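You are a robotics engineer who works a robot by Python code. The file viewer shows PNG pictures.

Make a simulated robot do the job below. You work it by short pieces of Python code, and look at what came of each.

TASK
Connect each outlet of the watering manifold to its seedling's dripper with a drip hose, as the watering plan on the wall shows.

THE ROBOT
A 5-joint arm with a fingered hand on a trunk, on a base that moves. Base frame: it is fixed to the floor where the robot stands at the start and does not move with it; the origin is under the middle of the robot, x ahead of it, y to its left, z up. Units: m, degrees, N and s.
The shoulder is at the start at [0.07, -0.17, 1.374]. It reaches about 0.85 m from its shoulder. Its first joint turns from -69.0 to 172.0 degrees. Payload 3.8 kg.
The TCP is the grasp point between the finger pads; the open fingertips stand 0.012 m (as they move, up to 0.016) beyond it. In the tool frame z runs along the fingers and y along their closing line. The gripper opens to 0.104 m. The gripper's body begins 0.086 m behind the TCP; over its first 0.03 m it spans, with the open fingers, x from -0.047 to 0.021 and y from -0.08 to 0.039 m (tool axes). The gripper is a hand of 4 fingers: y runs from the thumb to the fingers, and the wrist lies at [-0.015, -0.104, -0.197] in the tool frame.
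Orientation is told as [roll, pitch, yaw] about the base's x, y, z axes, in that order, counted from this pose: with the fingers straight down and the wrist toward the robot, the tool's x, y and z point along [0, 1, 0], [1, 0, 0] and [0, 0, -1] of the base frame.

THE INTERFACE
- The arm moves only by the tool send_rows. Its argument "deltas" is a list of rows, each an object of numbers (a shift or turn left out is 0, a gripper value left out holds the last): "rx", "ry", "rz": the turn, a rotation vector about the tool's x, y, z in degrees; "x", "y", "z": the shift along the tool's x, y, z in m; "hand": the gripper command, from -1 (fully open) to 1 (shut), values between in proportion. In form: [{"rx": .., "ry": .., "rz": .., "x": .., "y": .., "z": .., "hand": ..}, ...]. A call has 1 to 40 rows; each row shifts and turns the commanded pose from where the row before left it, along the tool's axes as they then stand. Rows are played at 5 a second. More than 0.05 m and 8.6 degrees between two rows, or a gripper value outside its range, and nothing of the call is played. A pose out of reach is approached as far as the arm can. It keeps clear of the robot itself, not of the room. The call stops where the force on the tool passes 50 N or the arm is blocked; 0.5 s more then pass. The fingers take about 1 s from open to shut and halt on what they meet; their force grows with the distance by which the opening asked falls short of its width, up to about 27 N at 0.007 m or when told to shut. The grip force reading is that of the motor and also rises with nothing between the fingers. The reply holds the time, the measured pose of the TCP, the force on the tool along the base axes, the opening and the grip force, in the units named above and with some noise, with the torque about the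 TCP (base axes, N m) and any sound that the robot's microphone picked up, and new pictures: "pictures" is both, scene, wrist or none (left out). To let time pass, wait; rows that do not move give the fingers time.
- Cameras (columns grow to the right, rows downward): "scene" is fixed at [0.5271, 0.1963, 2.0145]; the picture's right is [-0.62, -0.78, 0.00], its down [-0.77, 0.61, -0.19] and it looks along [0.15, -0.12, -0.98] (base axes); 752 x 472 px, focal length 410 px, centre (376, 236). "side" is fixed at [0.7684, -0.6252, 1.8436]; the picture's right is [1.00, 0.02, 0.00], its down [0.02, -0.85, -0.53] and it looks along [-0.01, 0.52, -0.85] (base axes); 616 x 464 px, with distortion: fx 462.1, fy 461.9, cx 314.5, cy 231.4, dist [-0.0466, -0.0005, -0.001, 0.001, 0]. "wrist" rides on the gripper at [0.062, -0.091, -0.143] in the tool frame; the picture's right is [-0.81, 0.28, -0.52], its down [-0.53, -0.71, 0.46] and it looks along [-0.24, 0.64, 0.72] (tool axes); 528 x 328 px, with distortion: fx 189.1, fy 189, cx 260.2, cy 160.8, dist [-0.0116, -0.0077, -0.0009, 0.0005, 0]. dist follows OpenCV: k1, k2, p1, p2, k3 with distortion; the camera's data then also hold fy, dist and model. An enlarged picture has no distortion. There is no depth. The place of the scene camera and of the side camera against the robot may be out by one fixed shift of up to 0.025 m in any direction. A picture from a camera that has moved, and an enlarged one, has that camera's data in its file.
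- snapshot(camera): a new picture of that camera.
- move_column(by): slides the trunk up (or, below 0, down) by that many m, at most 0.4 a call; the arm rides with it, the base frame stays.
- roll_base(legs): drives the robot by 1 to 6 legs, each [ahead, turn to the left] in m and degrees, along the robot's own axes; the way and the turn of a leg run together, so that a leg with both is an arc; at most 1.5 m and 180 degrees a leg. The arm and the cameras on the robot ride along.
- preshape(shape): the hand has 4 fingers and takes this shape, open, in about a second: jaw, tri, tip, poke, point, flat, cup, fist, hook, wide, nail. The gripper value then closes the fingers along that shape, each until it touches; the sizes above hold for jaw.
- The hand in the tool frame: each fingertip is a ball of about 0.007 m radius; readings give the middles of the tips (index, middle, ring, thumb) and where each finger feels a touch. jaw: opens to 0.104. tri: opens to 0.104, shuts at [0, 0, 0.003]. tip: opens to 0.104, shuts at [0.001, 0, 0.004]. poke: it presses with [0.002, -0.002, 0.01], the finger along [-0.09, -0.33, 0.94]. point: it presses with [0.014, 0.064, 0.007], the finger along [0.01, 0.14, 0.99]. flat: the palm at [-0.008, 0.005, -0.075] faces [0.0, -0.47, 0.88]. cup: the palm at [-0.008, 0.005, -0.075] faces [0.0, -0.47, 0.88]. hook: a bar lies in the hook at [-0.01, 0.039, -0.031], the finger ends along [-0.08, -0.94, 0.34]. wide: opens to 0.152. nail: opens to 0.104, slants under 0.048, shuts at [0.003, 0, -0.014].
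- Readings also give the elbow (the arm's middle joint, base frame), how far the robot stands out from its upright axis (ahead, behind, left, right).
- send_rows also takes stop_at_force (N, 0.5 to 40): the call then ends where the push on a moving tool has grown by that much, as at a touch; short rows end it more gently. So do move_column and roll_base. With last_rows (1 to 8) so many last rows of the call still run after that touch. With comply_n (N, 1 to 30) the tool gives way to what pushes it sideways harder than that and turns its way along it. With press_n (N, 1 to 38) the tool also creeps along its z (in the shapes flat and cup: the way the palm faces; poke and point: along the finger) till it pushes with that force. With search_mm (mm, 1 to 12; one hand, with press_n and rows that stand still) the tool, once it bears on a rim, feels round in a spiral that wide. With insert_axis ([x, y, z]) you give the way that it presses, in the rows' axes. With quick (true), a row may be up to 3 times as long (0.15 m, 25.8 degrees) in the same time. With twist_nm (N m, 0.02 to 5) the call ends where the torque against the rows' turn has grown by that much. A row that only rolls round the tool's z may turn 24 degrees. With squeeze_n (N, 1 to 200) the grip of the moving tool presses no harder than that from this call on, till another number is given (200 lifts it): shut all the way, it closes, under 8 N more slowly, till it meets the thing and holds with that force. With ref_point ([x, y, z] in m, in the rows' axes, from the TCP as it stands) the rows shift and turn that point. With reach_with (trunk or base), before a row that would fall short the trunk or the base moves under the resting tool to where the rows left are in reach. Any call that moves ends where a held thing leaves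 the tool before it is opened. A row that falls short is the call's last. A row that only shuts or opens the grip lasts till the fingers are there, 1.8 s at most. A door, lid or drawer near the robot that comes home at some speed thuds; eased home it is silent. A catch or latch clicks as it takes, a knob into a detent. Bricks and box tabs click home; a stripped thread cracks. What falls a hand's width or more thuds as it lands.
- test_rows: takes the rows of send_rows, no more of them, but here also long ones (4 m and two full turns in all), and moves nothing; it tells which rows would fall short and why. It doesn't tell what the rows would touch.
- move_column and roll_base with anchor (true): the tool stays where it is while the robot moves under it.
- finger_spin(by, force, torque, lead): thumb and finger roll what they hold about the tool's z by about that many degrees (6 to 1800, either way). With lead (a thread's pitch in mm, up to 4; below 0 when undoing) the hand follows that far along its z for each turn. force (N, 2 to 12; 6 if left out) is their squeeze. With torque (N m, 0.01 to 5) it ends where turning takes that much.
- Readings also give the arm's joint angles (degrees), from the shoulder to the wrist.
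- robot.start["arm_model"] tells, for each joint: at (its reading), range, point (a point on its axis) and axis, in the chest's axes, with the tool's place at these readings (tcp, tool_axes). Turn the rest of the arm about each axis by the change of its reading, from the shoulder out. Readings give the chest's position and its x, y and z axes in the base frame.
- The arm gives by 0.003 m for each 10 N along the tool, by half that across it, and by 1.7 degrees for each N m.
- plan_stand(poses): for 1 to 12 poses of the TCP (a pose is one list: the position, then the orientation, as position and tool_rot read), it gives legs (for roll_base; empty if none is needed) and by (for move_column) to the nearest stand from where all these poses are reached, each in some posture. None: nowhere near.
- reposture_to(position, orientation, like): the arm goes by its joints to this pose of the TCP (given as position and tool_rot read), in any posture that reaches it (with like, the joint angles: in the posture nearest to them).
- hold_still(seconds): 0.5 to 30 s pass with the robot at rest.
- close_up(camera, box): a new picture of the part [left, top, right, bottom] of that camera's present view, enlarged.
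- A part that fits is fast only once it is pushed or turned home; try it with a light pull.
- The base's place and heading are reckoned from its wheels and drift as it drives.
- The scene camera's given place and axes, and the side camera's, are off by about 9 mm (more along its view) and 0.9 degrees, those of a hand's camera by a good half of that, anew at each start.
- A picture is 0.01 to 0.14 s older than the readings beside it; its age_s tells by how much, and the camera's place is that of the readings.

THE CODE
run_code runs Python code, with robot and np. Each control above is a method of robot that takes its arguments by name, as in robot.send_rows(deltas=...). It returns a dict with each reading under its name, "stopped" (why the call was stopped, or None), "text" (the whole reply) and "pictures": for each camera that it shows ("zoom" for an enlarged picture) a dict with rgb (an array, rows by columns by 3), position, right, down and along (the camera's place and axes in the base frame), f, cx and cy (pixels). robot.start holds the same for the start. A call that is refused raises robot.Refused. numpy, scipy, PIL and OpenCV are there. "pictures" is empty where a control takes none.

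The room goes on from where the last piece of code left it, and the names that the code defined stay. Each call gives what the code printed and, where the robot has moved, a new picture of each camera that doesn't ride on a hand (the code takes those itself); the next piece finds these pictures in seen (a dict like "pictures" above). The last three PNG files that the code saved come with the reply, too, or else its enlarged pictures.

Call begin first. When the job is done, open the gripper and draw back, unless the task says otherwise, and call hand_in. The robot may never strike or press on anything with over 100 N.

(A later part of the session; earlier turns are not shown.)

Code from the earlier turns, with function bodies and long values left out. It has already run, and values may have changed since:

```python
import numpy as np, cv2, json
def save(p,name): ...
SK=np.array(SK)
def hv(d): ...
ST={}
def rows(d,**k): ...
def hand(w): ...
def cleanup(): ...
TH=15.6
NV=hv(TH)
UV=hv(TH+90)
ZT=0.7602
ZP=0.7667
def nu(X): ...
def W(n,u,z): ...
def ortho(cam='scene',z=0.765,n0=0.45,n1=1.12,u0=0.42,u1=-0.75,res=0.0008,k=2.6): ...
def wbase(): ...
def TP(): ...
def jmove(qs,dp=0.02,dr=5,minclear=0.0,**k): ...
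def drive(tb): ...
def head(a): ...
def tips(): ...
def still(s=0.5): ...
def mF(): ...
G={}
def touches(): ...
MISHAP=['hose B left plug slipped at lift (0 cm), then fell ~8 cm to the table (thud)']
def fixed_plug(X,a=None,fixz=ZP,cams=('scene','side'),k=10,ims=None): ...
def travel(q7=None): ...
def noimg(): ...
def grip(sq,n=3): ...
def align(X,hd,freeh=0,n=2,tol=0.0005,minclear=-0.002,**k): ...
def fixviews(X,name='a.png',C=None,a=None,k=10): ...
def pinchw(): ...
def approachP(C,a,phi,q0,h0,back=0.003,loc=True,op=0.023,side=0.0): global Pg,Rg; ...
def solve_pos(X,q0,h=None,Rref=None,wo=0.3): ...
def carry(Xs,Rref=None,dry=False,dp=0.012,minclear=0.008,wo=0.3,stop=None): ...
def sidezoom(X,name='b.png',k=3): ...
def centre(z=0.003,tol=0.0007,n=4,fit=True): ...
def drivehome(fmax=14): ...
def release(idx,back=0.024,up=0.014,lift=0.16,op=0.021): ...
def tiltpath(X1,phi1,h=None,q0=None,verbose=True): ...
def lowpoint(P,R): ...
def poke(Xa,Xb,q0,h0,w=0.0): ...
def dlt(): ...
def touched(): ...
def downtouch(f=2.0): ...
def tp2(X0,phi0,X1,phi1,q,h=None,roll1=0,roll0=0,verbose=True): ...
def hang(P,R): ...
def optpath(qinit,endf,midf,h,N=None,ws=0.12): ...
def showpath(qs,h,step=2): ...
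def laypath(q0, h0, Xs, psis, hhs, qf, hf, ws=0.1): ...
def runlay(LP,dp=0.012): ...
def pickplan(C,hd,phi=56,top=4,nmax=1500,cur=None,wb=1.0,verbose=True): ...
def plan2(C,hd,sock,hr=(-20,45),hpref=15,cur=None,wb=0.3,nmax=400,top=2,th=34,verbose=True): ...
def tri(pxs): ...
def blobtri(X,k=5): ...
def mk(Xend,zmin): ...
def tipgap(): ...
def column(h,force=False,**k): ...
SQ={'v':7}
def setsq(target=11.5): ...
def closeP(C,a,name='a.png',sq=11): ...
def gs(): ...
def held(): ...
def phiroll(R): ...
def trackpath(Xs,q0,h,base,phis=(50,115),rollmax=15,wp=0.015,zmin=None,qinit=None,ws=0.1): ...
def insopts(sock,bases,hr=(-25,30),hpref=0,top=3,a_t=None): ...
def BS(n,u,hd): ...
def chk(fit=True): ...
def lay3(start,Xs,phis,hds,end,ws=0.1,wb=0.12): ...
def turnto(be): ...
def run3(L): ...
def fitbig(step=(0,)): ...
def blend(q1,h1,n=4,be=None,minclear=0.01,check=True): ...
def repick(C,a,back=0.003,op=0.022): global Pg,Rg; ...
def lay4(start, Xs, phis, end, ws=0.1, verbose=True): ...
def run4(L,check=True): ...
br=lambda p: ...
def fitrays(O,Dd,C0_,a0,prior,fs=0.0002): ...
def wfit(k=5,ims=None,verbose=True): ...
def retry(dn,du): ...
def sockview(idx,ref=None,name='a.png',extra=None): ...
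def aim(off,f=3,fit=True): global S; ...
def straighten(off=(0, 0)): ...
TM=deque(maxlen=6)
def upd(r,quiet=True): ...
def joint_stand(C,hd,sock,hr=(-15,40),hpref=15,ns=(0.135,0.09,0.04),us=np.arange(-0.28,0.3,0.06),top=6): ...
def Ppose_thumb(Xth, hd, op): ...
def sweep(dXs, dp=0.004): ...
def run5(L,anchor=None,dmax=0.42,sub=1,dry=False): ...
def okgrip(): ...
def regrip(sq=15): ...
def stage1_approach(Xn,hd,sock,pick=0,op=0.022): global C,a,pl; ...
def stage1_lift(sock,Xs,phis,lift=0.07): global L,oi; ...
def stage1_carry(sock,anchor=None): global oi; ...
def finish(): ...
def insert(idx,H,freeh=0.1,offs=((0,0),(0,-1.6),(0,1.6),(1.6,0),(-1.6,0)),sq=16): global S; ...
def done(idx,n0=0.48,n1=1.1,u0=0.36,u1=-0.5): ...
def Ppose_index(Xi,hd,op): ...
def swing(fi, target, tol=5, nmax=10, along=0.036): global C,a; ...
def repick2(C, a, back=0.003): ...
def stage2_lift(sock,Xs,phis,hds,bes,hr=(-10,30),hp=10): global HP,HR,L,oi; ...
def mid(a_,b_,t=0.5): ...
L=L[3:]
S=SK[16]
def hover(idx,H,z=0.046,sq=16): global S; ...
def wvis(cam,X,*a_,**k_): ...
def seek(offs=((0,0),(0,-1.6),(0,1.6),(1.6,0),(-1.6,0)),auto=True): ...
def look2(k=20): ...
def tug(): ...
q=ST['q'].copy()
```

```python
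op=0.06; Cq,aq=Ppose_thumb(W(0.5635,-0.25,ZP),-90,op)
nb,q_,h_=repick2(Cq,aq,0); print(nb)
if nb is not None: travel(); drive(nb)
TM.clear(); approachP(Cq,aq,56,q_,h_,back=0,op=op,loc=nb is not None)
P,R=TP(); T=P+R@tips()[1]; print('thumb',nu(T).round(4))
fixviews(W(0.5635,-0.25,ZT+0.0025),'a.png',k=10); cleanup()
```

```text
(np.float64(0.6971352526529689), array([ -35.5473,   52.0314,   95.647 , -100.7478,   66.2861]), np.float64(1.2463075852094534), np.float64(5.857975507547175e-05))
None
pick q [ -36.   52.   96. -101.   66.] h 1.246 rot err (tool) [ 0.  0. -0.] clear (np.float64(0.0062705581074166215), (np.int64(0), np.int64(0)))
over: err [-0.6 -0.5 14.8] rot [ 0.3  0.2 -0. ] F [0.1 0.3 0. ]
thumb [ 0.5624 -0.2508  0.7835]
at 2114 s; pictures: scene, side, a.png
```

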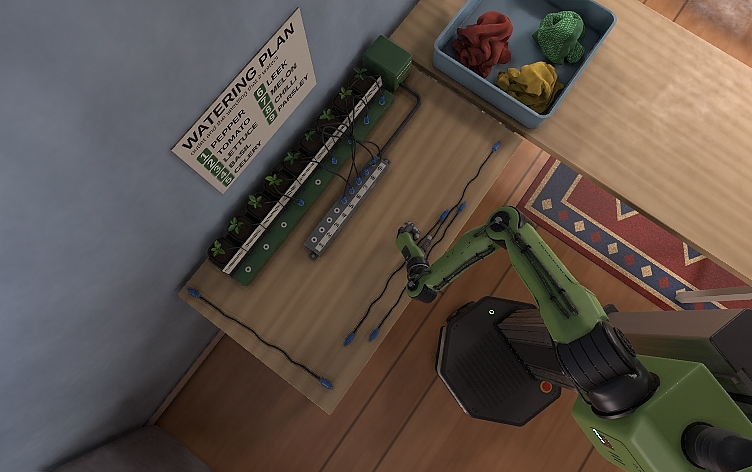

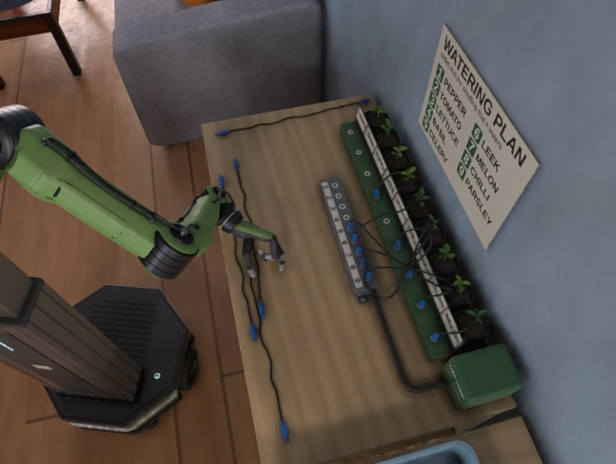

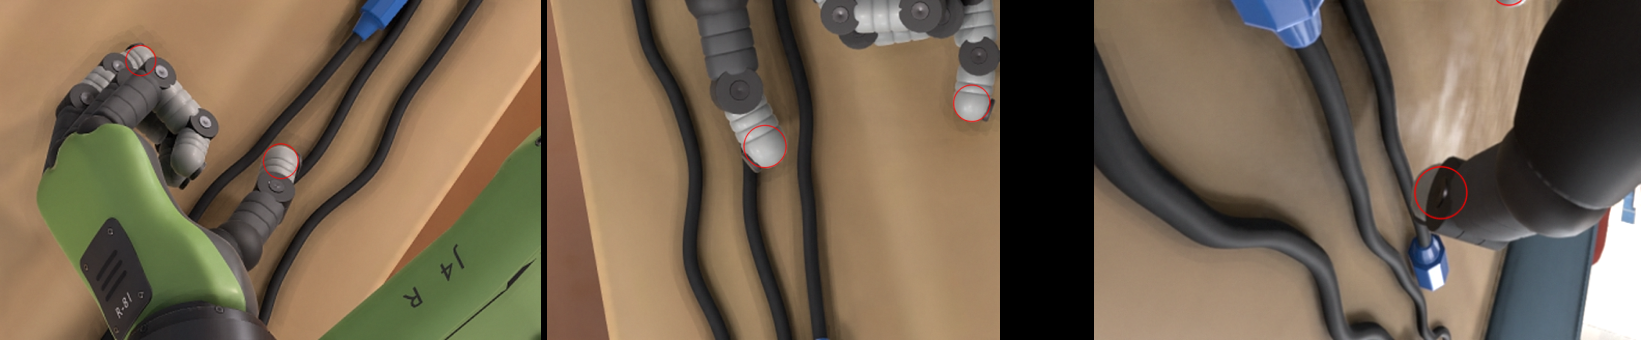

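```python
sweep([NV*0.003])
r=upd(robot.move_column(by=float(ZT+0.0088-pinchw()[2]),stop_at_force=2.5)); still(); touches(); print(mF(),(pinchw()[2]-ZT)*1000)
r=sweep([NV*0.02-UV*0.004,NV*0.04-UV*0.02,NV*0.047-UV*0.05,NV*0.047-UV*0.08]); print(r and r['stopped'],mF())
r=fixed_plug(W(0.622,-0.34,ZP),hv(TH-95))
fixviews(W(0.6,-0.33,ZT+0.0025),'a.png',k=7); cleanup()
```

```text
attitude err [-0.1 -0.1  0. ] low point 14.3
[-0.28 -0.01  0.11] 9.086703744284552
attitude err [-3.7 -3.4  2. ] low point 1.2
None [-0.2  -0.13  0.07]
no plug near [ 0.622  -0.34    0.7667]
at 2124 s; pictures: scene, side, a.png
```

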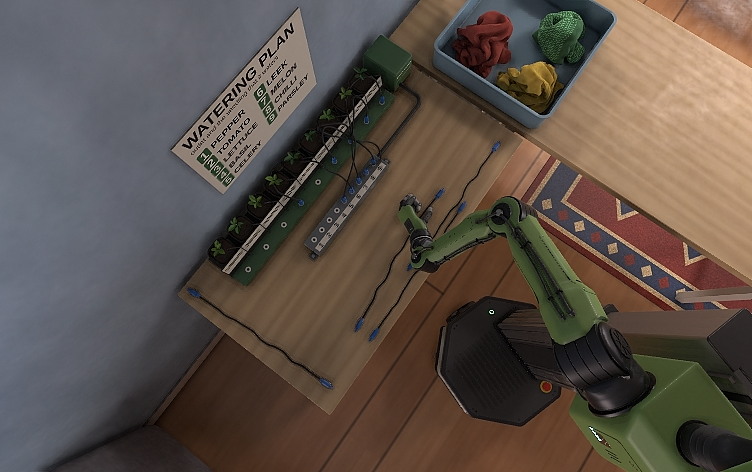

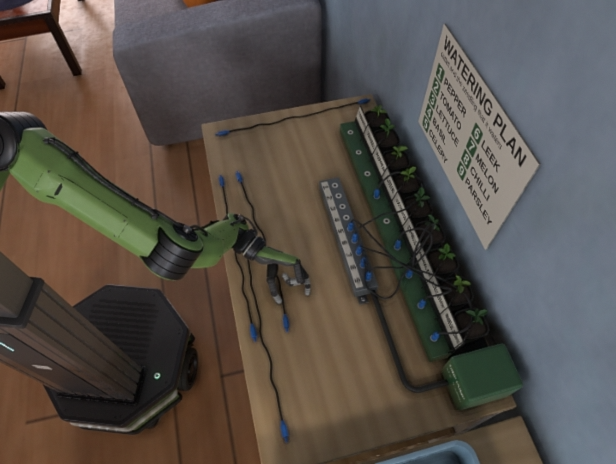

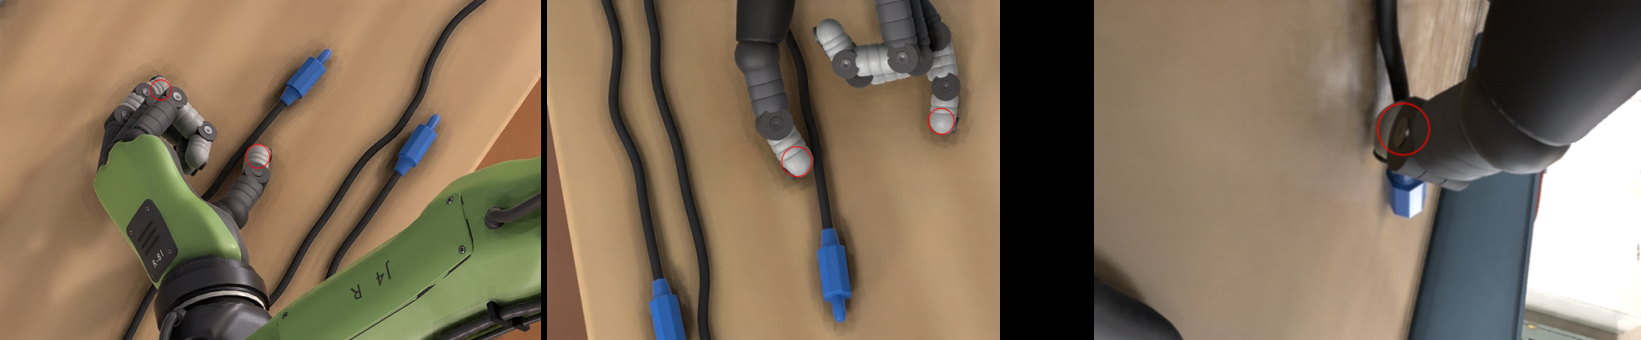

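```python
sweep([-NV*0.004]); column(ST['h']+0.1)
stage1_approach((0.617,-0.392),-98,3)
```

```text
attitude err [ 0.  0. -0.] low point 1.0
plug [ 0.6171 -0.3918  0.7667] head -94.0 el -0.3 good 0.82 bad 0.00 ['scene', 'side']
cost 2.28 base n,u [ 0.03  -0.084] hd 66 h 1.29 q [-49.  52.  77. -74.  77.] | H -17 h 1.25 q [ 22.  51.  33. -81. 153.] cond 0.25 0.28 clear 0.006 0.004
cost 2.29 base n,u [ 0.049 -0.168] hd 74 h 1.31 q [-46.  47.  81. -83.  78.] | H -17 h 1.27 q [ 23.  50.  28. -83. 159.] cond 0.28 0.26 clear 0.006 0.004
cost 2.31 base n,u [ 0.053 -0.155] hd 71 h 1.30 q [-47.  49.  85. -84.  77.] | H -19 h 1.26 q [ 22.  49.  36. -89. 159.] cond 0.27 0.24 clear 0.006 0.005
cost 2.34 base n,u [ 0.021 -0.073] hd 66 h 1.29 q [-48.  52.  74. -71.  76.] | H -14 h 1.25 q [ 22.  52.  30. -76. 151.] cond 0.24 0.28 clear 0.006 0.002
legs [[0.0, 6.036], [0.061, 0.0], [0.0, -10.485]]
pick q [-49.  52.  77. -74.  76.] h 1.292 rot err (tool) [ 0.  0. -0.] clear (np.float64(0.006290302286106062), (np.int64(0), np.int64(0)))
look [-24.  59.  73. -40.  73.] 8
low path 0.17135197792508677 0.9368702162452474
loc 7 of 7 shift [-0.0005  0.0002  0.1059] rms 0.19 pose fix [-0.0002  0.0001 -0.0058] [-0.024   0.0014 -0.0002] OD [0.0015 0.006  2.4558]
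over: err [-0.5  0.5 13.2] rot [0.  0.2 0.1] F [-0.3  0.   0.2]
plug [ 0.6171 -0.3918  0.7667] head -94.5 el -0.3 good 0.77 bad 0.00 ['scene', 'side']
at 2157 s; pictures: scene, side, a.png
```

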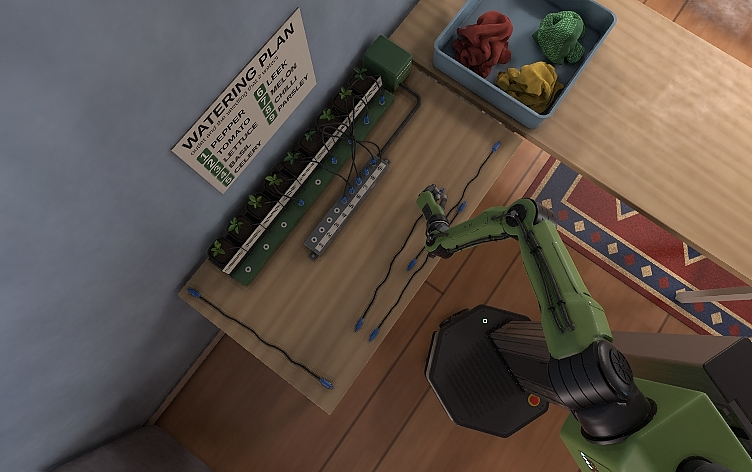

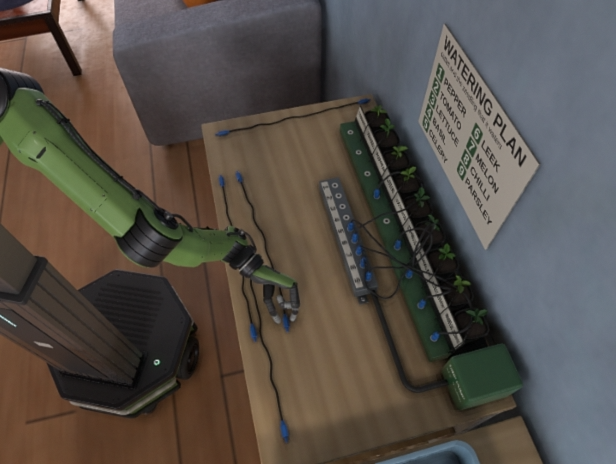

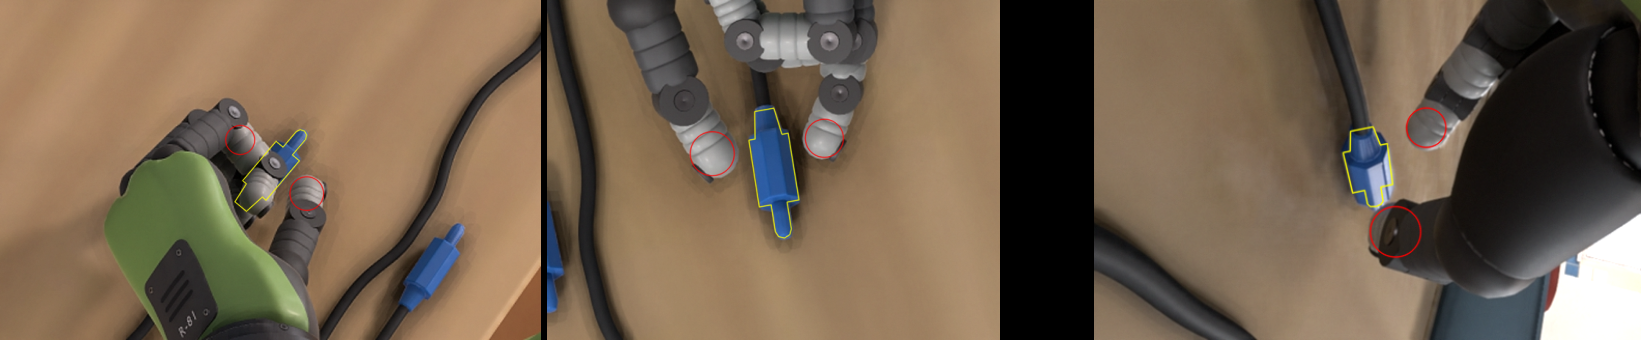

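```python
downtouch0=globals().get('downtouch0',downtouch)
def downtouch(*a_,**k_):
    ok=downtouch0(*a_,**k_); h=(pinchw()[2]-ZT)*1000
    if h>8.6: print('TOO HIGH',h); return False
    return ok
if stage1_lift(3,[W(0.67,-0.335,0.865),W(0.73,-0.265,0.875),W(0.785,-0.185,0.885)],[38,15,-12]): run5(L,dry=True)
```

```text
down: pinch h 7.0 F [-0.3  0.1  1.1] stop
touch [([2.6, 19.9, 12.9], 'z 0.2'), None, None, ([3.0, -22.4, 12.7], 'z -0.2')]
touch [([2.2, 9.7, 6.4], 'z 4.1'), None, None, ([1.7, -12.1, 6.9], 'z 4.2')]
g 2.7 F [0.16 0.12 1.36]
hand c [ 0.6 -0.1  6.8] ay 0.040 theta -23.2 good 0.37 bad 0.01 | el -10.8 head -91 | g 2.7 delta idx 1.0 th 2.5 along -3.8
hand c [-1.3  0.1  6.3] ay 0.028 theta -35.2 good 0.43 bad 0.00 | el 1.3 head -92 | g 3.1 delta idx -0.5 th 1.7 along -4.4
squeeze asked 23.6 got 10.4 w 12.1 tips dx 2.1 dz 1.3
hand c [-0.8  0.4  6.7] ay 0.012 theta -34.9 good 0.47 bad 0.00 | el 0.9 head -93 | g 10.4 delta idx -0.9 th 1.5 along -4.9
touch [([1.6, 7.3, 3.9], 'z 10.8'), None, None, ([0.9, -5.4, 1.5], 'z 12.7')]
delta 0.3
True tips d [ 2.1 21.9  1.3] w 12.1 g 10.4
hand c [-0.8  0.6  7. ] ay 0.015 theta -35.3 good 0.45 bad 0.00 | el 1.2 head -93 | g 10.6 delta idx -0.8 th 1.7 along -5.1
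tips d [ 2.1 21.9  1.3] w 12.1 g 10.6 [ 0.617 -0.388  0.801]
hand c [0.2 0.5 7.1] ay 0.023 theta -31.3 good 0.44 bad 0.00 | el -2.7 head -93 | g 10.7 delta idx -0.2 th 2.3 along -4.7
tips d [ 2.1 21.9  1.3] w 12.1 g 10.7 [ 0.617 -0.388  0.838]
   cost 0.79 base n,u [ 0.029 -0.084] hd 66 | H -26 h 1.19 q [ 33.  55.  29. -93. 152.] cond 0.35 clear 0.007
[-31.  50.  66. -77.  90.] h 1.40 beta 65 X [ 0.67  -0.334  0.868] phi 39 roll 15 plug head -107 el -19 clear 0.103
[-11.  49.  55. -81. 107.] h 1.40 beta 65 X [ 0.729 -0.264  0.878] phi 14 roll 23 plug head -119 el -40 clear 0.105
[  9.  50.  43. -87. 126.] h 1.37 beta 65 X [ 0.784 -0.184  0.887] phi -11 roll 17 plug head -132 el -63 clear 0.081
[ 33.  55.  29. -93. 152.] h 1.23 beta 66 X [ 0.84  -0.149  0.855] phi -31 roll -1 plug head -1 el -90 clear 0.033
1 [((1, 0, 2), 0, np.float64(0.103))]
1 [((0, 1, 2), 0, np.float64(0.103))]
1 [((0, 2, 1), 0, np.float64(0.081))]
1 [((0, 2, 1), 0, np.float64(0.033))]
at 2167 s; pictures: scene, side, a.png
```

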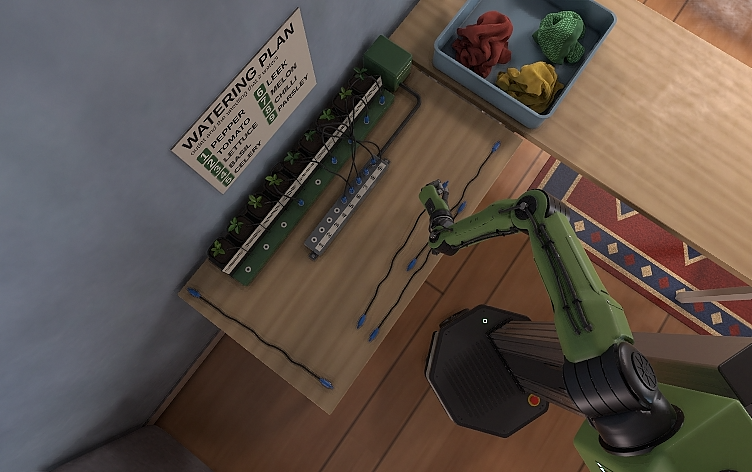

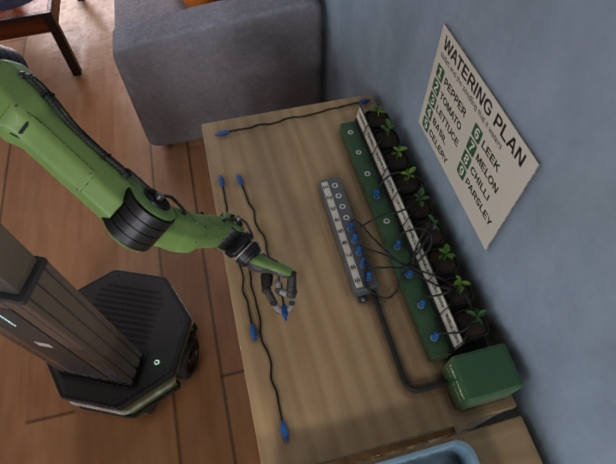

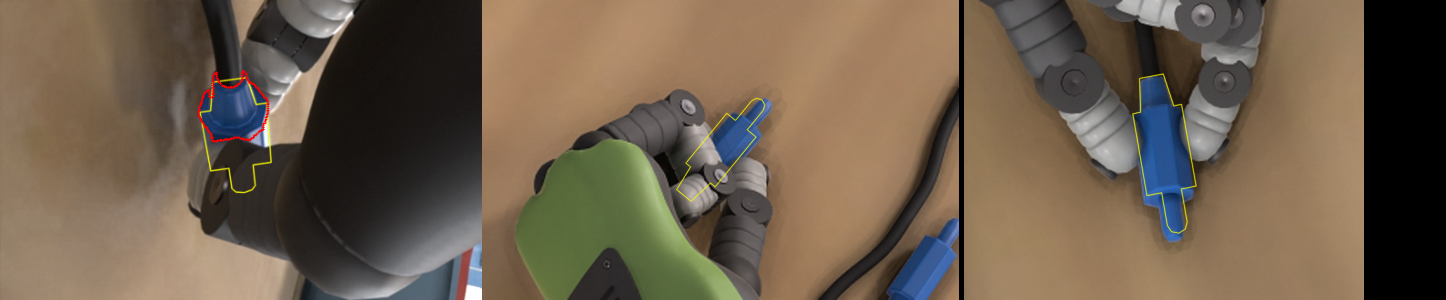

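```python
HR=(-28,-12);HP=-19; stage1_carry(3)
```

```text
tips d [ 0.8 22.9  2. ] w 12.6 g 10.6 [ 0.668 -0.335  0.865]
tips d [ 3.2 24.2  1.6] w 12.2 g 11.2 [ 0.731 -0.256  0.875]
hand c [-0.8 -0.1  5.8] ay 0.063 theta -33.7 good 0.54 bad 0.00 | el -36.5 head -118 | g 11.2 delta idx -0.8 th 2.7 along -2.7
tips d [ 2.4 22.8  0.5] w 12.3 g 10.6 [ 0.786 -0.184  0.886]
hand c [-1.2 -0.2  5.7] ay 0.042 theta -39.0 good 0.57 bad 0.00 | el -56.4 head -140 | g 10.4 delta idx -0.3 th 1.9 along -3.6
   cost 0.71 base n,u [ 0.029 -0.084] hd 63 | H -20 h 1.19 q [ 22.  53.  48. -96. 158.] cond 0.32 clear 0.007
   cost 0.72 base n,u [ 0.029 -0.084] hd 60 | H -16 h 1.15 q [  20.   54.   58. -100.  154.] cond 0.34 clear 0.006
tips d [ 2.4 22.8  0.5] w 12.4 g 10.3 [ 0.841 -0.151  0.854]
hand c [-1.5 -0.6  5.7] ay 0.041 theta -39.3 good 0.47 bad 0.00 | el -89.5 head 177 | g 10.2 delta idx -0.5 th 1.7 along -3.9
loc 3 of 3 shift [ 0.0002  0.0023 -0.1817] rms 0.19 pose fix [ 0.0001  0.0009 -1.0498] [-0.0206 -0.0265  0.0007] OD [0.0019 0.0084 2.2741]
hand c [-1.5 -0.5  5.8] ay 0.039 theta -39.2 good 0.47 bad 0.00 | el -89.6 head 160 | g 10.2 delta idx -0.5 th 1.7 along -3.9
at 2183 s; pictures: scene, side, a.png
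```

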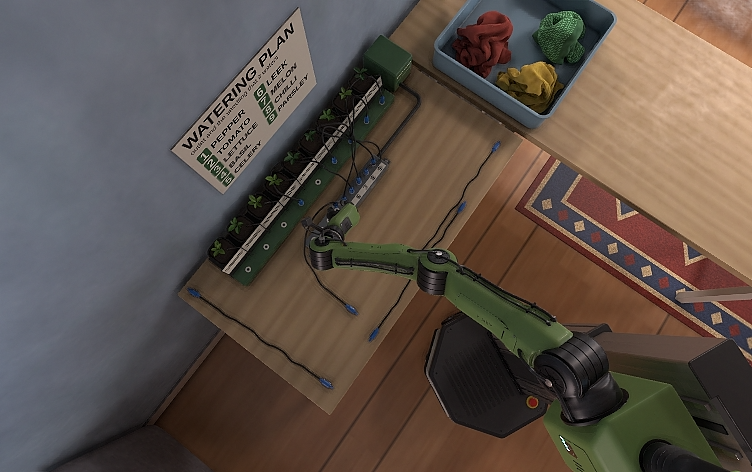

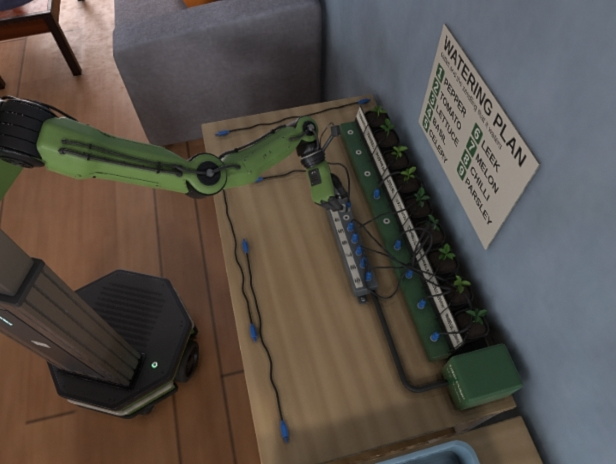

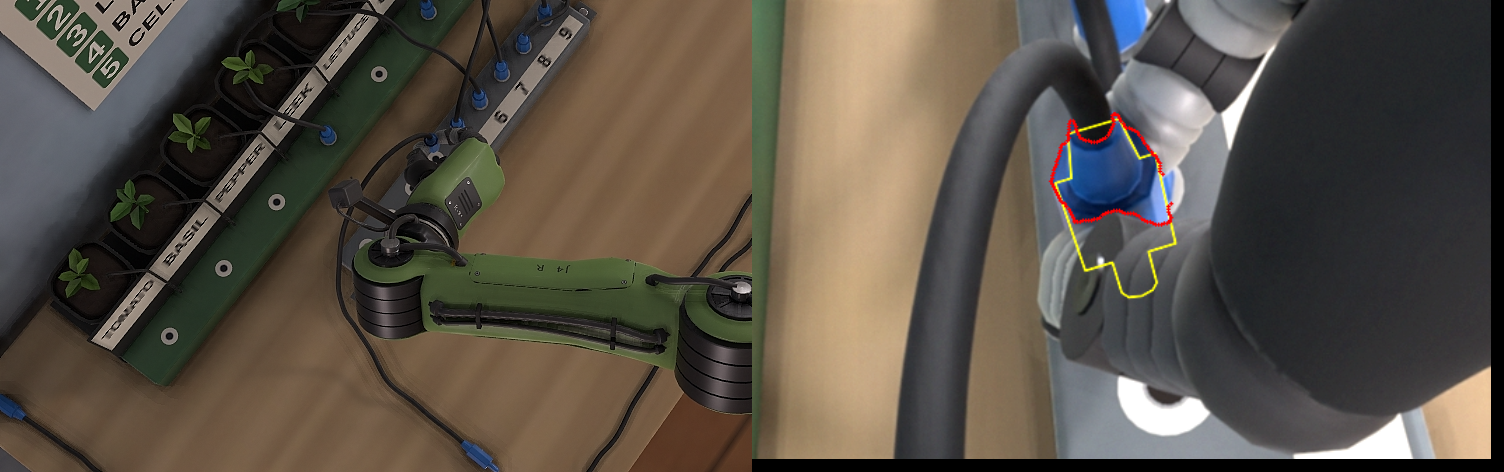

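```python
ok=insert(3,-19,sq=19); print(ok); look2(14)
```

```text
hand c [-1.5 -0.5  5.9] ay 0.034 theta -39.3 good 0.47 bad 0.00 | el -89.4 head 128 | g 10.2 delta idx -0.5 th 1.7 along -4.0
tip err [-1.3  0.4 -3. ] tilt 0.1 H -19 q [ 19.3  52.8  49.2 -94.6 158.2] h 1.2333 F [0.02 0.11 0.18]
hand c [-2.  -0.6  6.1] ay 0.027 theta -42.0 good 0.46 bad 0.00 | el -87.3 head 153 | g 9.1 delta idx -0.4 th 1.5 along -4.5
hand c [-2.  -0.4  6. ] ay 0.027 theta -41.4 good 0.47 bad 0.00 | el -87.9 head 151 | g 8.9 delta idx -0.9 th 1.7 along -3.1
vtip lat [-2.1  0.7] depth -23.0 (rings)
vtip lat [0.3 0.2] depth -2.7 (rings)
push stop  Fz 2.1 depth 0.4 lat [0.6 0.8] F nu [-0.1 -0.2  2. ] w 11.6 g 8.1 
hand c [-1.2 -0.4  6. ] ay 0.030 theta -39.4 good 0.47 bad 0.00 | el -87.8 head -22 | g 8.1 delta idx -0.2 th 0.6 along -3.4
vtip lat [ 1.7 -1.2] depth 0.5 (rings)
tips d [ 0.9 24.   0.1] w 11.6 g 8.1
try 0 -1.6
hand c [-2.  -0.6  6. ] ay 0.039 theta -43.4 good 0.51 bad 0.00 | el -88.0 head 177 | g 9.0 delta idx -0.6 th 1.2 along -3.5
vtip lat [-0.6 -2.2] depth -2.0 (rings)
push stop  Fz 2.3 depth 0.1 lat [ 0.1 -1.7] F nu [0.5 0.2 0.6] w 12.0 g 8.4 
hand c [-1.4  0.1  6.3] ay 0.036 theta -42.6 good 0.51 bad 0.00 | el -88.8 head -176 | g 8.4 delta idx -0.0 th 1.3 along -4.0
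vtip lat [ 0.7 -3.2] depth 0.7 (rings)
push stop  Fz 1.8 depth 0.3 lat [ 0.7 -4. ] F nu [0.1 0.  2.5] w 11.9 g 17.7 
hand c [-1.5  0.   5.8] ay 0.024 theta -43.5 good 0.48 bad 0.00 | el -88.0 head 145 | g 17.7 delta idx 0.2 th 0.7 along -3.6
vtip lat [ 0.2 -2.5] depth 0.9 (rings)
tips d [ 0.3 23.3  0.4] w 11.9 g 17.7
try 0 1.6
hand c [-1.2 -0.3  5.6] ay 0.059 theta -39.9 good 0.48 bad 0.00 | el -87.9 head -66 | g 8.5 delta idx -0.9 th 1.4 along -2.1
vtip lat [0.3 1.8] depth -1.4 (rings)
push stop  Fz 0.3 depth -0.8 lat [0.5 1.4] F nu [-0.2 -0.4  1.2] w 11.1 g 8.1 
hand c [-0.9 -0.7  5.2] ay 0.035 theta -39.6 good 0.50 bad 0.00 | el -88.2 head -22 | g 8.1 delta idx -0.0 th 1.4 along -2.3
vtip lat [0.5 2.4] depth -0.3 (rings)
tips d [ 1.6 22.4  0.3] w 11.1 g 8.1
try 1.6 0
hand c [-1.4 -0.6  5.5] ay 0.037 theta -41.4 good 0.49 bad 0.00 | el -89.8 head -103 | g 8.9 delta idx -0.2 th 0.0 along -2.8
vtip lat [ 1.  -0.3] depth -1.9 (rings)
push stop  Fz 1.1 depth 0.1 lat [ 1.8 -0.4] F nu [0.1 0.4 1.3] w 12.9 g 8.6 
hand c [-1.  -0.2  5. ] ay 0.042 theta -40.3 good 0.49 bad 0.00 | el -88.8 head -52 | g 8.6 delta idx -1.0 th 1.3 along -3.6
vtip lat [ 1.9 -1.2] depth -0.6 (rings)
tips d [ 2.7 23.1  0.3] w 12.9 g 8.6
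try -1.6 0
hand c [-1.4  0.1  5. ] ay 0.047 theta -40.2 good 0.49 bad 0.00 | el -88.6 head -64 | g 8.1 delta idx -0.7 th 1.4 along -2.3
vtip lat [-1.2  0.8] depth -3.8 (rings)
push free  Fz 2.4 depth 2.5 lat [-1.8  1.4] F nu [-0.  -0.5  1.4] w 11.3 g 8.3 
hand c [-1.  -0.3  5.4] ay 0.042 theta -42.8 good 0.55 bad 0.00 | el -88.4 head -177 | g 8.3 delta idx -0.3 th 1.5 along -2.8
vtip lat [-1.8  1.2] depth 2.7 (rings)
tips d [ 1.8 23.3  0.6] w 11.3 g 8.3
push free  Fz 8.5 depth 7.9 lat [-2.5  1.9] F nu [-0.5 -1.4  8.2] w 10.6 g 16.5 
hand c [-0.5  0.   4.9] ay 0.037 theta -42.9 good 0.52 bad 0.00 | el -88.7 head 166 | g 16.5 delta idx 0.7 th 1.1 along -2.8
vtip lat [-2.  1.] depth 7.3 (rings)
push stop snap Fz 4.1 depth 11.8 lat [-1.5  0.4] F nu [-0.2 -1.1  4.4] w 10.6 g 16.7 
hand c [-0.7 -0.1  4.6] ay 0.030 theta -44.4 good 0.60 bad 0.00 | el -87.4 head 159 | g 16.7 delta idx 0.0 th 1.2 along -2.4
vtip lat [-1.5  1.2] depth 11.6 (rings)
touch [([1.2, 6.4, 3.5], 'z 50.1'), None, None, ([1.3, -6.5, 1.9], 'z 51.8')]
snapped True tips d [ 0.4 22.2  1.2] w 10.6 g 16.7
True
at 2222 s; pictures: scene, side, a.png
```

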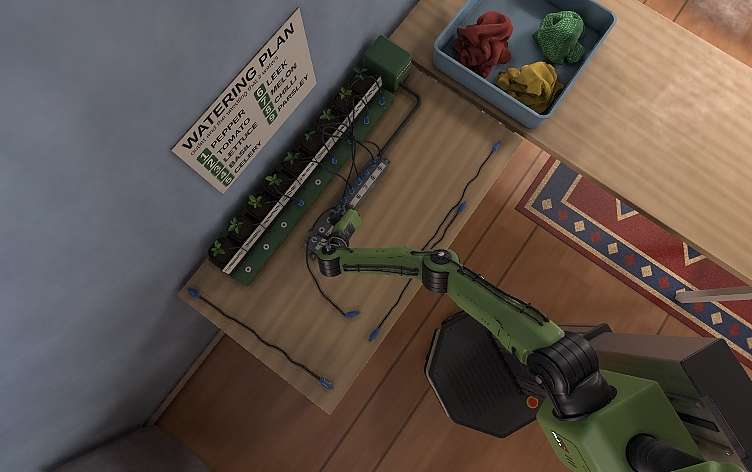

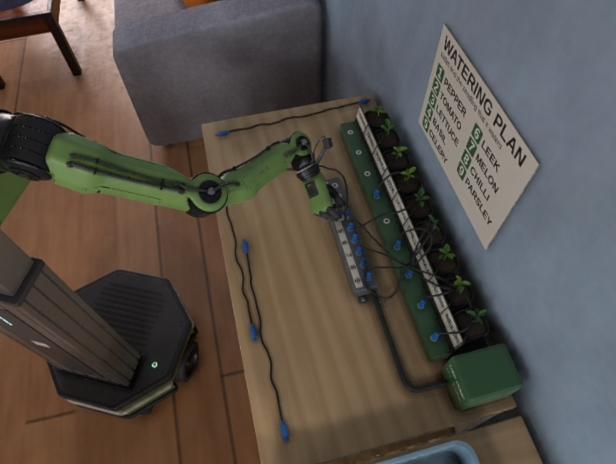

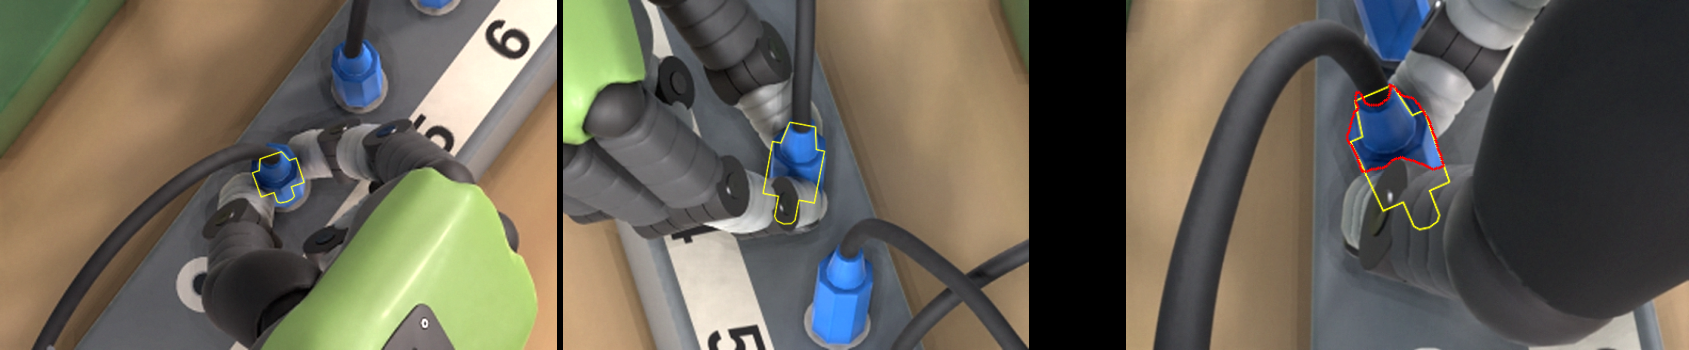

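```python
def insert(idx,H,freeh=0.1,offs=((0,0),(0,1.6),(0,-1.6),(-1.6,0),(1.6,0)),sq=18):
    global S
    S=SK[idx]-NV*0.001+UV*0.0002
    wfit(); align(S+[0,0,0.026],H,freeh=freeh,n=1); assert okgrip(); SQ['v']=sq; grip(sq,2)
    cs=[]
    for i in range(2): still(); wfit(); cs.append((G['c'].copy(),G['a'].copy()))
    G['c']=np.mean([c for c,_ in cs],0); G['a']=np.mean([a for _,a in cs],0); G['a']/=np.linalg.norm(G['a'])
    return seek(offs)
done(3,u1=-0.66)
```

```text
tug Fz -5.2 after 2 steps
back F [ 0.1  0.5 -0. ]
lifted to [ 0.814 -0.139  0.988] F [0.1 0.5 0. ] None
at 2253 s; pictures: scene, side, a.png
```

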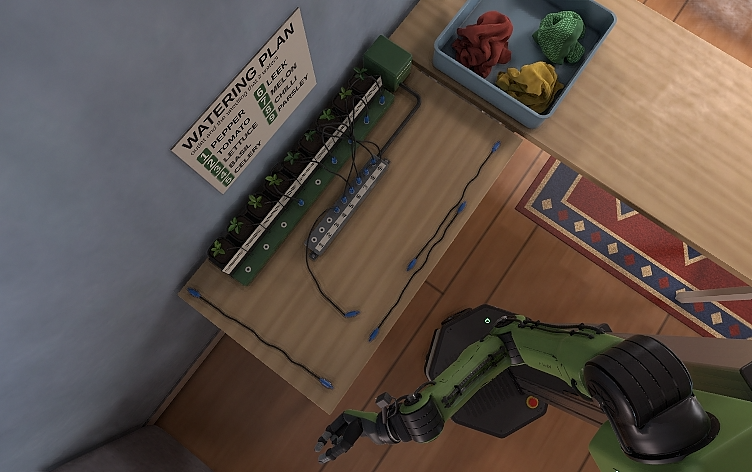

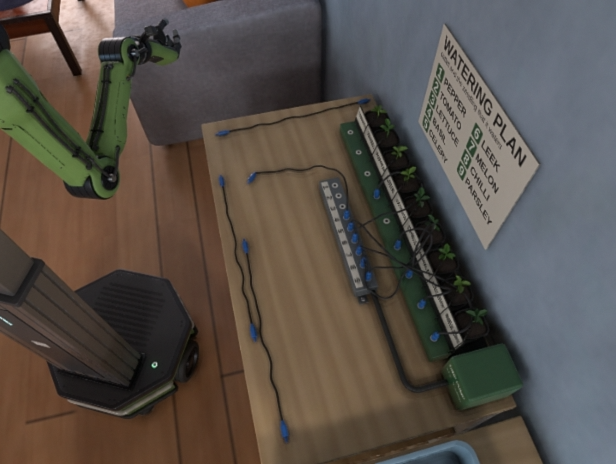

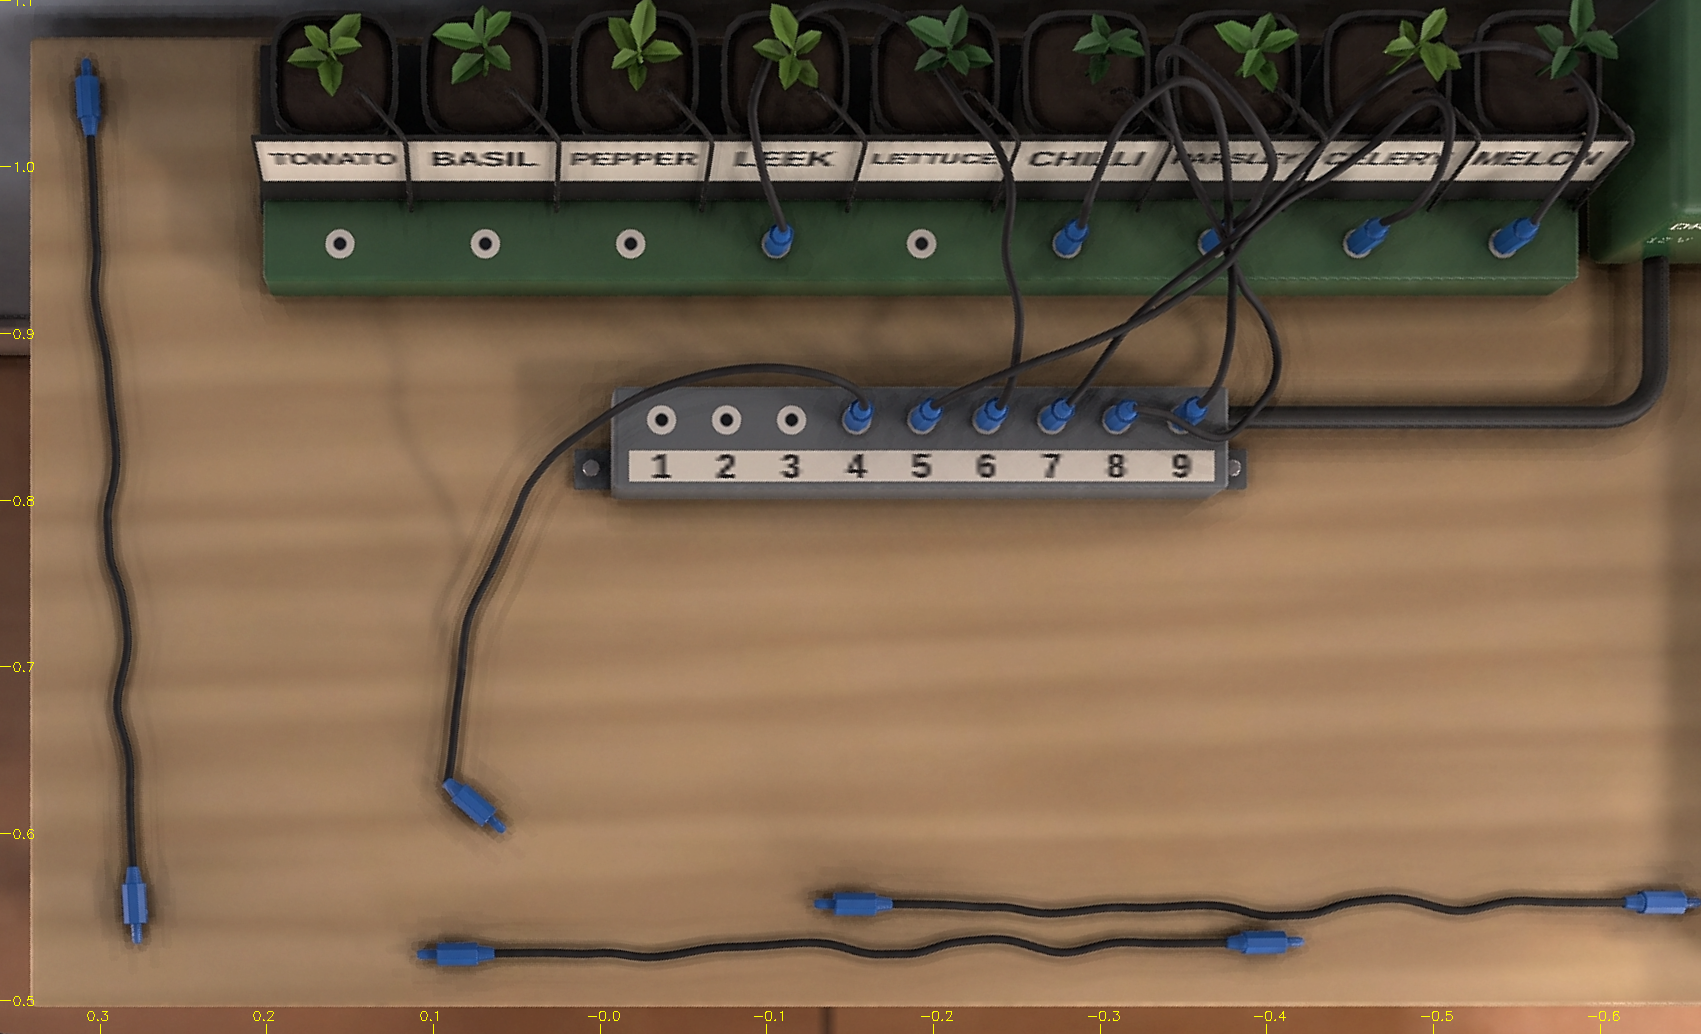

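```python
C,a=fixed_plug(W(0.617,0.076,ZP),hv(TH-131))
o=joint_stand(C,head(a),10,hr=(-5,25),hpref=10,us=np.arange(0.1,0.5,0.05),ns=(0.0,0.045,0.09,0.13),top=6); noimg()
```

```text
plug [0.6168 0.076  0.7664] head -130.5 el -0.2 good 0.98 bad 0.00 ['scene', 'side']
cost 1.25 n,u 0.130 0.30 pick hd 62 h 1.37 q [-15.  35.  55. -95.  74.] | hd 39 H 10 h 1.19 q [ 17.  49.  65. -69. 122.]
cost 1.27 n,u 0.130 0.40 pick hd 55 h 1.35 q [-20.  38.  62. -93.  71.] | hd 25 H 10 h 1.03 q [ 41.  46.  67. -79.  96.]
cost 1.27 n,u 0.130 0.35 pick hd 56 h 1.35 q [-18.  38.  61. -95.  71.] | hd 32 H 11 h 1.15 q [ 25.  47.  65. -69. 111.]
cost 1.37 n,u 0.130 0.45 pick hd 49 h 1.33 q [-23.  42.  64. -90.  68.] | hd 25 H 8 h 1.11 q [ 37.  46.  55. -64. 100.]
cost 1.38 n,u 0.130 0.25 pick hd 69 h 1.40 q [ -9.  31.  42. -90.  77.] | hd 39 H 10 h 1.11 q [ 23.  49.  76. -84. 117.]
cost 1.45 n,u 0.090 0.40 pick hd 52 h 1.32 q [-17.  42.  62. -94.  66.] | hd 32 H 8 h 0.99 q [ 48.  53.  56. -77.  94.]
at 2253 s; pictures: z.png
```

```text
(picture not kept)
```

```python
pl=o[2]
drive(pl['base']); TM.clear()
approachP(C,a,56,pl['q'],pl['h'],back=0.004,op=0.022)
C,a=fixed_plug(C,a); fixviews(C,'a.png',C,a); print(nu([*wbase()[:2],0]),wbase()[2]-TH); cleanup()
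```

```text
legs [[0.0, 13.714], [0.443, 0.0], [0.0, -20.505]]
pick q [-19.  38.  65. -98.  71.] h 1.342 rot err (tool) [ 0.  0. -0.] clear (np.float64(0.006284656161508426), (np.int64(0), np.int64(0)))
look [-15.  56.  65. -79.  82.] 6
loc 5 of 5 shift [-0.0047 -0.0052  0.0846] rms 0.36 pose fix [-0.0019 -0.0019  0.0958] [ 0.1164 -0.0031 -0.0008] OD [-0.0022  0.0032  2.3587]
over: err [-1.4 -0.2 13.5] rot [-0.2  0.1 -0.1] F [ 0.1 -0.  -0.2]
plug [0.6169 0.0759 0.7664] head -130.9 el -0.5 good 0.83 bad 0.00 ['scene', 'side']
[0.1302 0.3528 0.    ] 56.31935282208219
at 2277 s; pictures: scene, side, a.png
```

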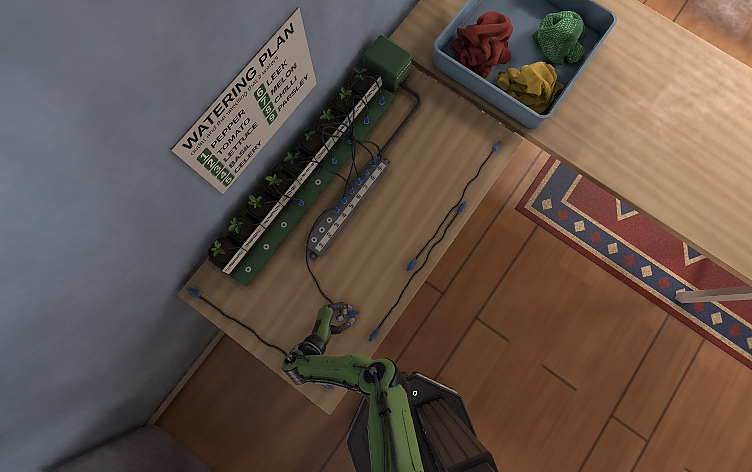

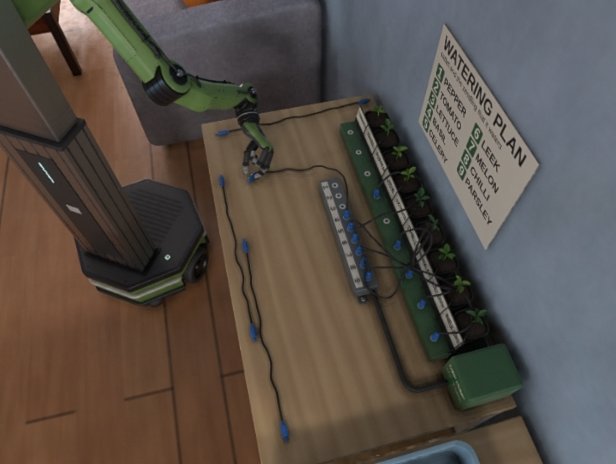

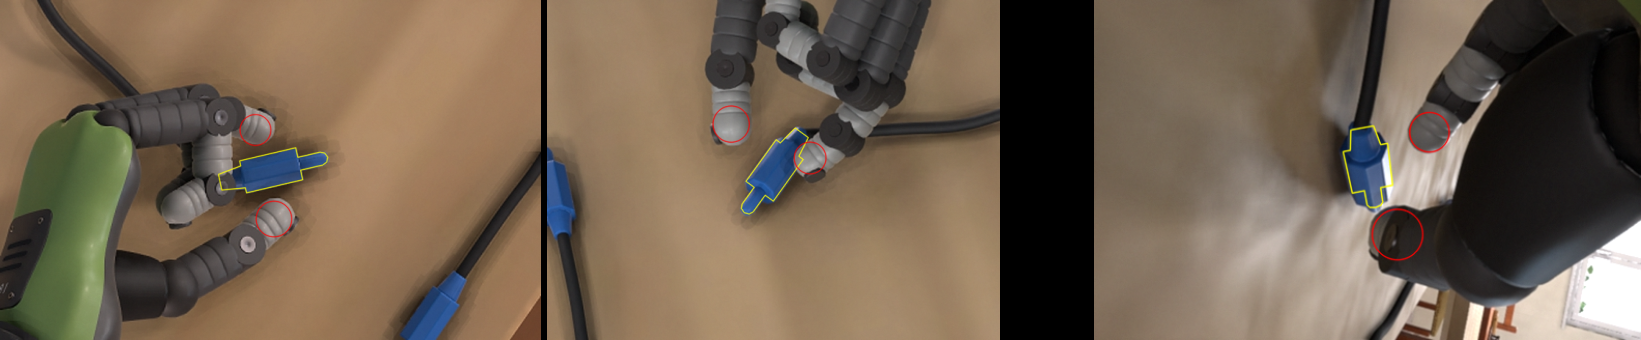

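```python
if stage2_lift(10,[W(.65,.08,.90),W(.72,.085,.96),W(.80,.085,.97),W(.88,.075,.93)],[48,33,10,-16],[-138,-148,-158,-166],range(22,46,3),hr=(-5,25)): run5(L,3,dry=True)
```

```text
down: pinch h 7.2 F [0.4 0.5 0.7] stop
touch [([3.6, 20.4, 12.3], 'z -0.2'), None, None, ([3.0, -22.0, 12.0], 'z 0.5')]
touch [([2.3, 8.0, 5.8], 'z 4.5'), None, None, ([-0.1, -7.4, 3.9], 'z 7.6')]
g 3.4 F [0.2  0.06 0.83]
hand c [-0.7  0.2  6. ] ay 0.002 theta -34.1 good 0.47 bad 0.00 | el 0.1 head -130 | g 3.4 delta idx -0.4 th 1.3 along -3.3
hand c [-0.8 -0.3  5.6] ay 0.002 theta -35.4 good 0.39 bad 0.00 | el 1.4 head -130 | g 3.1 delta idx -0.6 th 1.1 along -3.0
squeeze asked 23.8 got 11.0 w 10.7 tips dx 1.2 dz 0.9
hand c [-0.3 -0.5  5.4] ay -0.002 theta -35.4 good 0.41 bad 0.00 | el 1.4 head -130 | g 11.0 delta idx -0.3 th 1.2 along -2.2
touch [([0.9, 5.5, 4.2], 'z 10.4'), None, None, ([0.8, -7.3, 2.7], 'z 11.3')]
delta 0.4
True tips d [ 1.2 23.2  0.9] w 10.7 g 11.0
hand c [-1.3 -0.6  3.1] ay 0.003 theta -45.9 good 0.30 bad 0.11 | el 12.0 head -130 | g 10.6 delta idx -2.2 th -0.7 along -1.2
tips d [ 1.2 23.2  0.9] w 10.7 g 10.6 [0.619 0.08  0.822]
   cost 0.48 base n,u [0.13  0.352] hd 31 | H 10 h 1.09 q [ 21.  51.  76. -70. 120.] cond 0.36 clear 0.013
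   cost 0.52 base n,u [0.13  0.352] hd 28 | H 12 h 1.06 q [ 26.  48.  77. -72. 113.] cond 0.37 clear 0.012
   cost 0.55 base n,u [0.13  0.352] hd 31 | H 7 h 1.06 q [ 23.  51.  78. -75. 120.] cond 0.36 clear 0.014
[ -12.   41.   67. -100.   76.] h 1.46 beta 51 X [0.651 0.081 0.903] phi 46 roll 4 plug head -138 el 2 clear 0.142
[ -3.  44.  69. -98.  83.] h 1.48 beta 45 X [0.72  0.086 0.963] phi 29 roll 9 plug head -144 el -15 clear 0.197
[  5.  47.  71. -92.  94.] h 1.43 beta 40 X [0.799 0.085 0.973] phi 6 roll 11 plug head -148 el -37 clear 0.181
[ 13.  49.  74. -82. 107.] h 1.31 beta 35 X [0.878 0.075 0.932] phi -20 roll 8 plug head -150 el -63 clear 0.106
[ 21.  51.  76. -70. 120.] h 1.14 beta 31 X [0.941 0.068 0.859] phi -46 roll -0 plug head -50 el -90 clear 0.021
1 [((1, 2, 0), np.float64(0.324), np.float64(0.125))]
1 [((2, 0, 1), np.float64(0.3), np.float64(0.142))]
1 [((1, 2, 0), np.float64(0.288), np.float64(0.155))]
1 [((1, 2, 0), np.float64(0.261), np.float64(0.069))]
1 [((2, 0, 1), np.float64(0.325), np.float64(0.021))]
at 2287 s; pictures: scene, side, a.png
```

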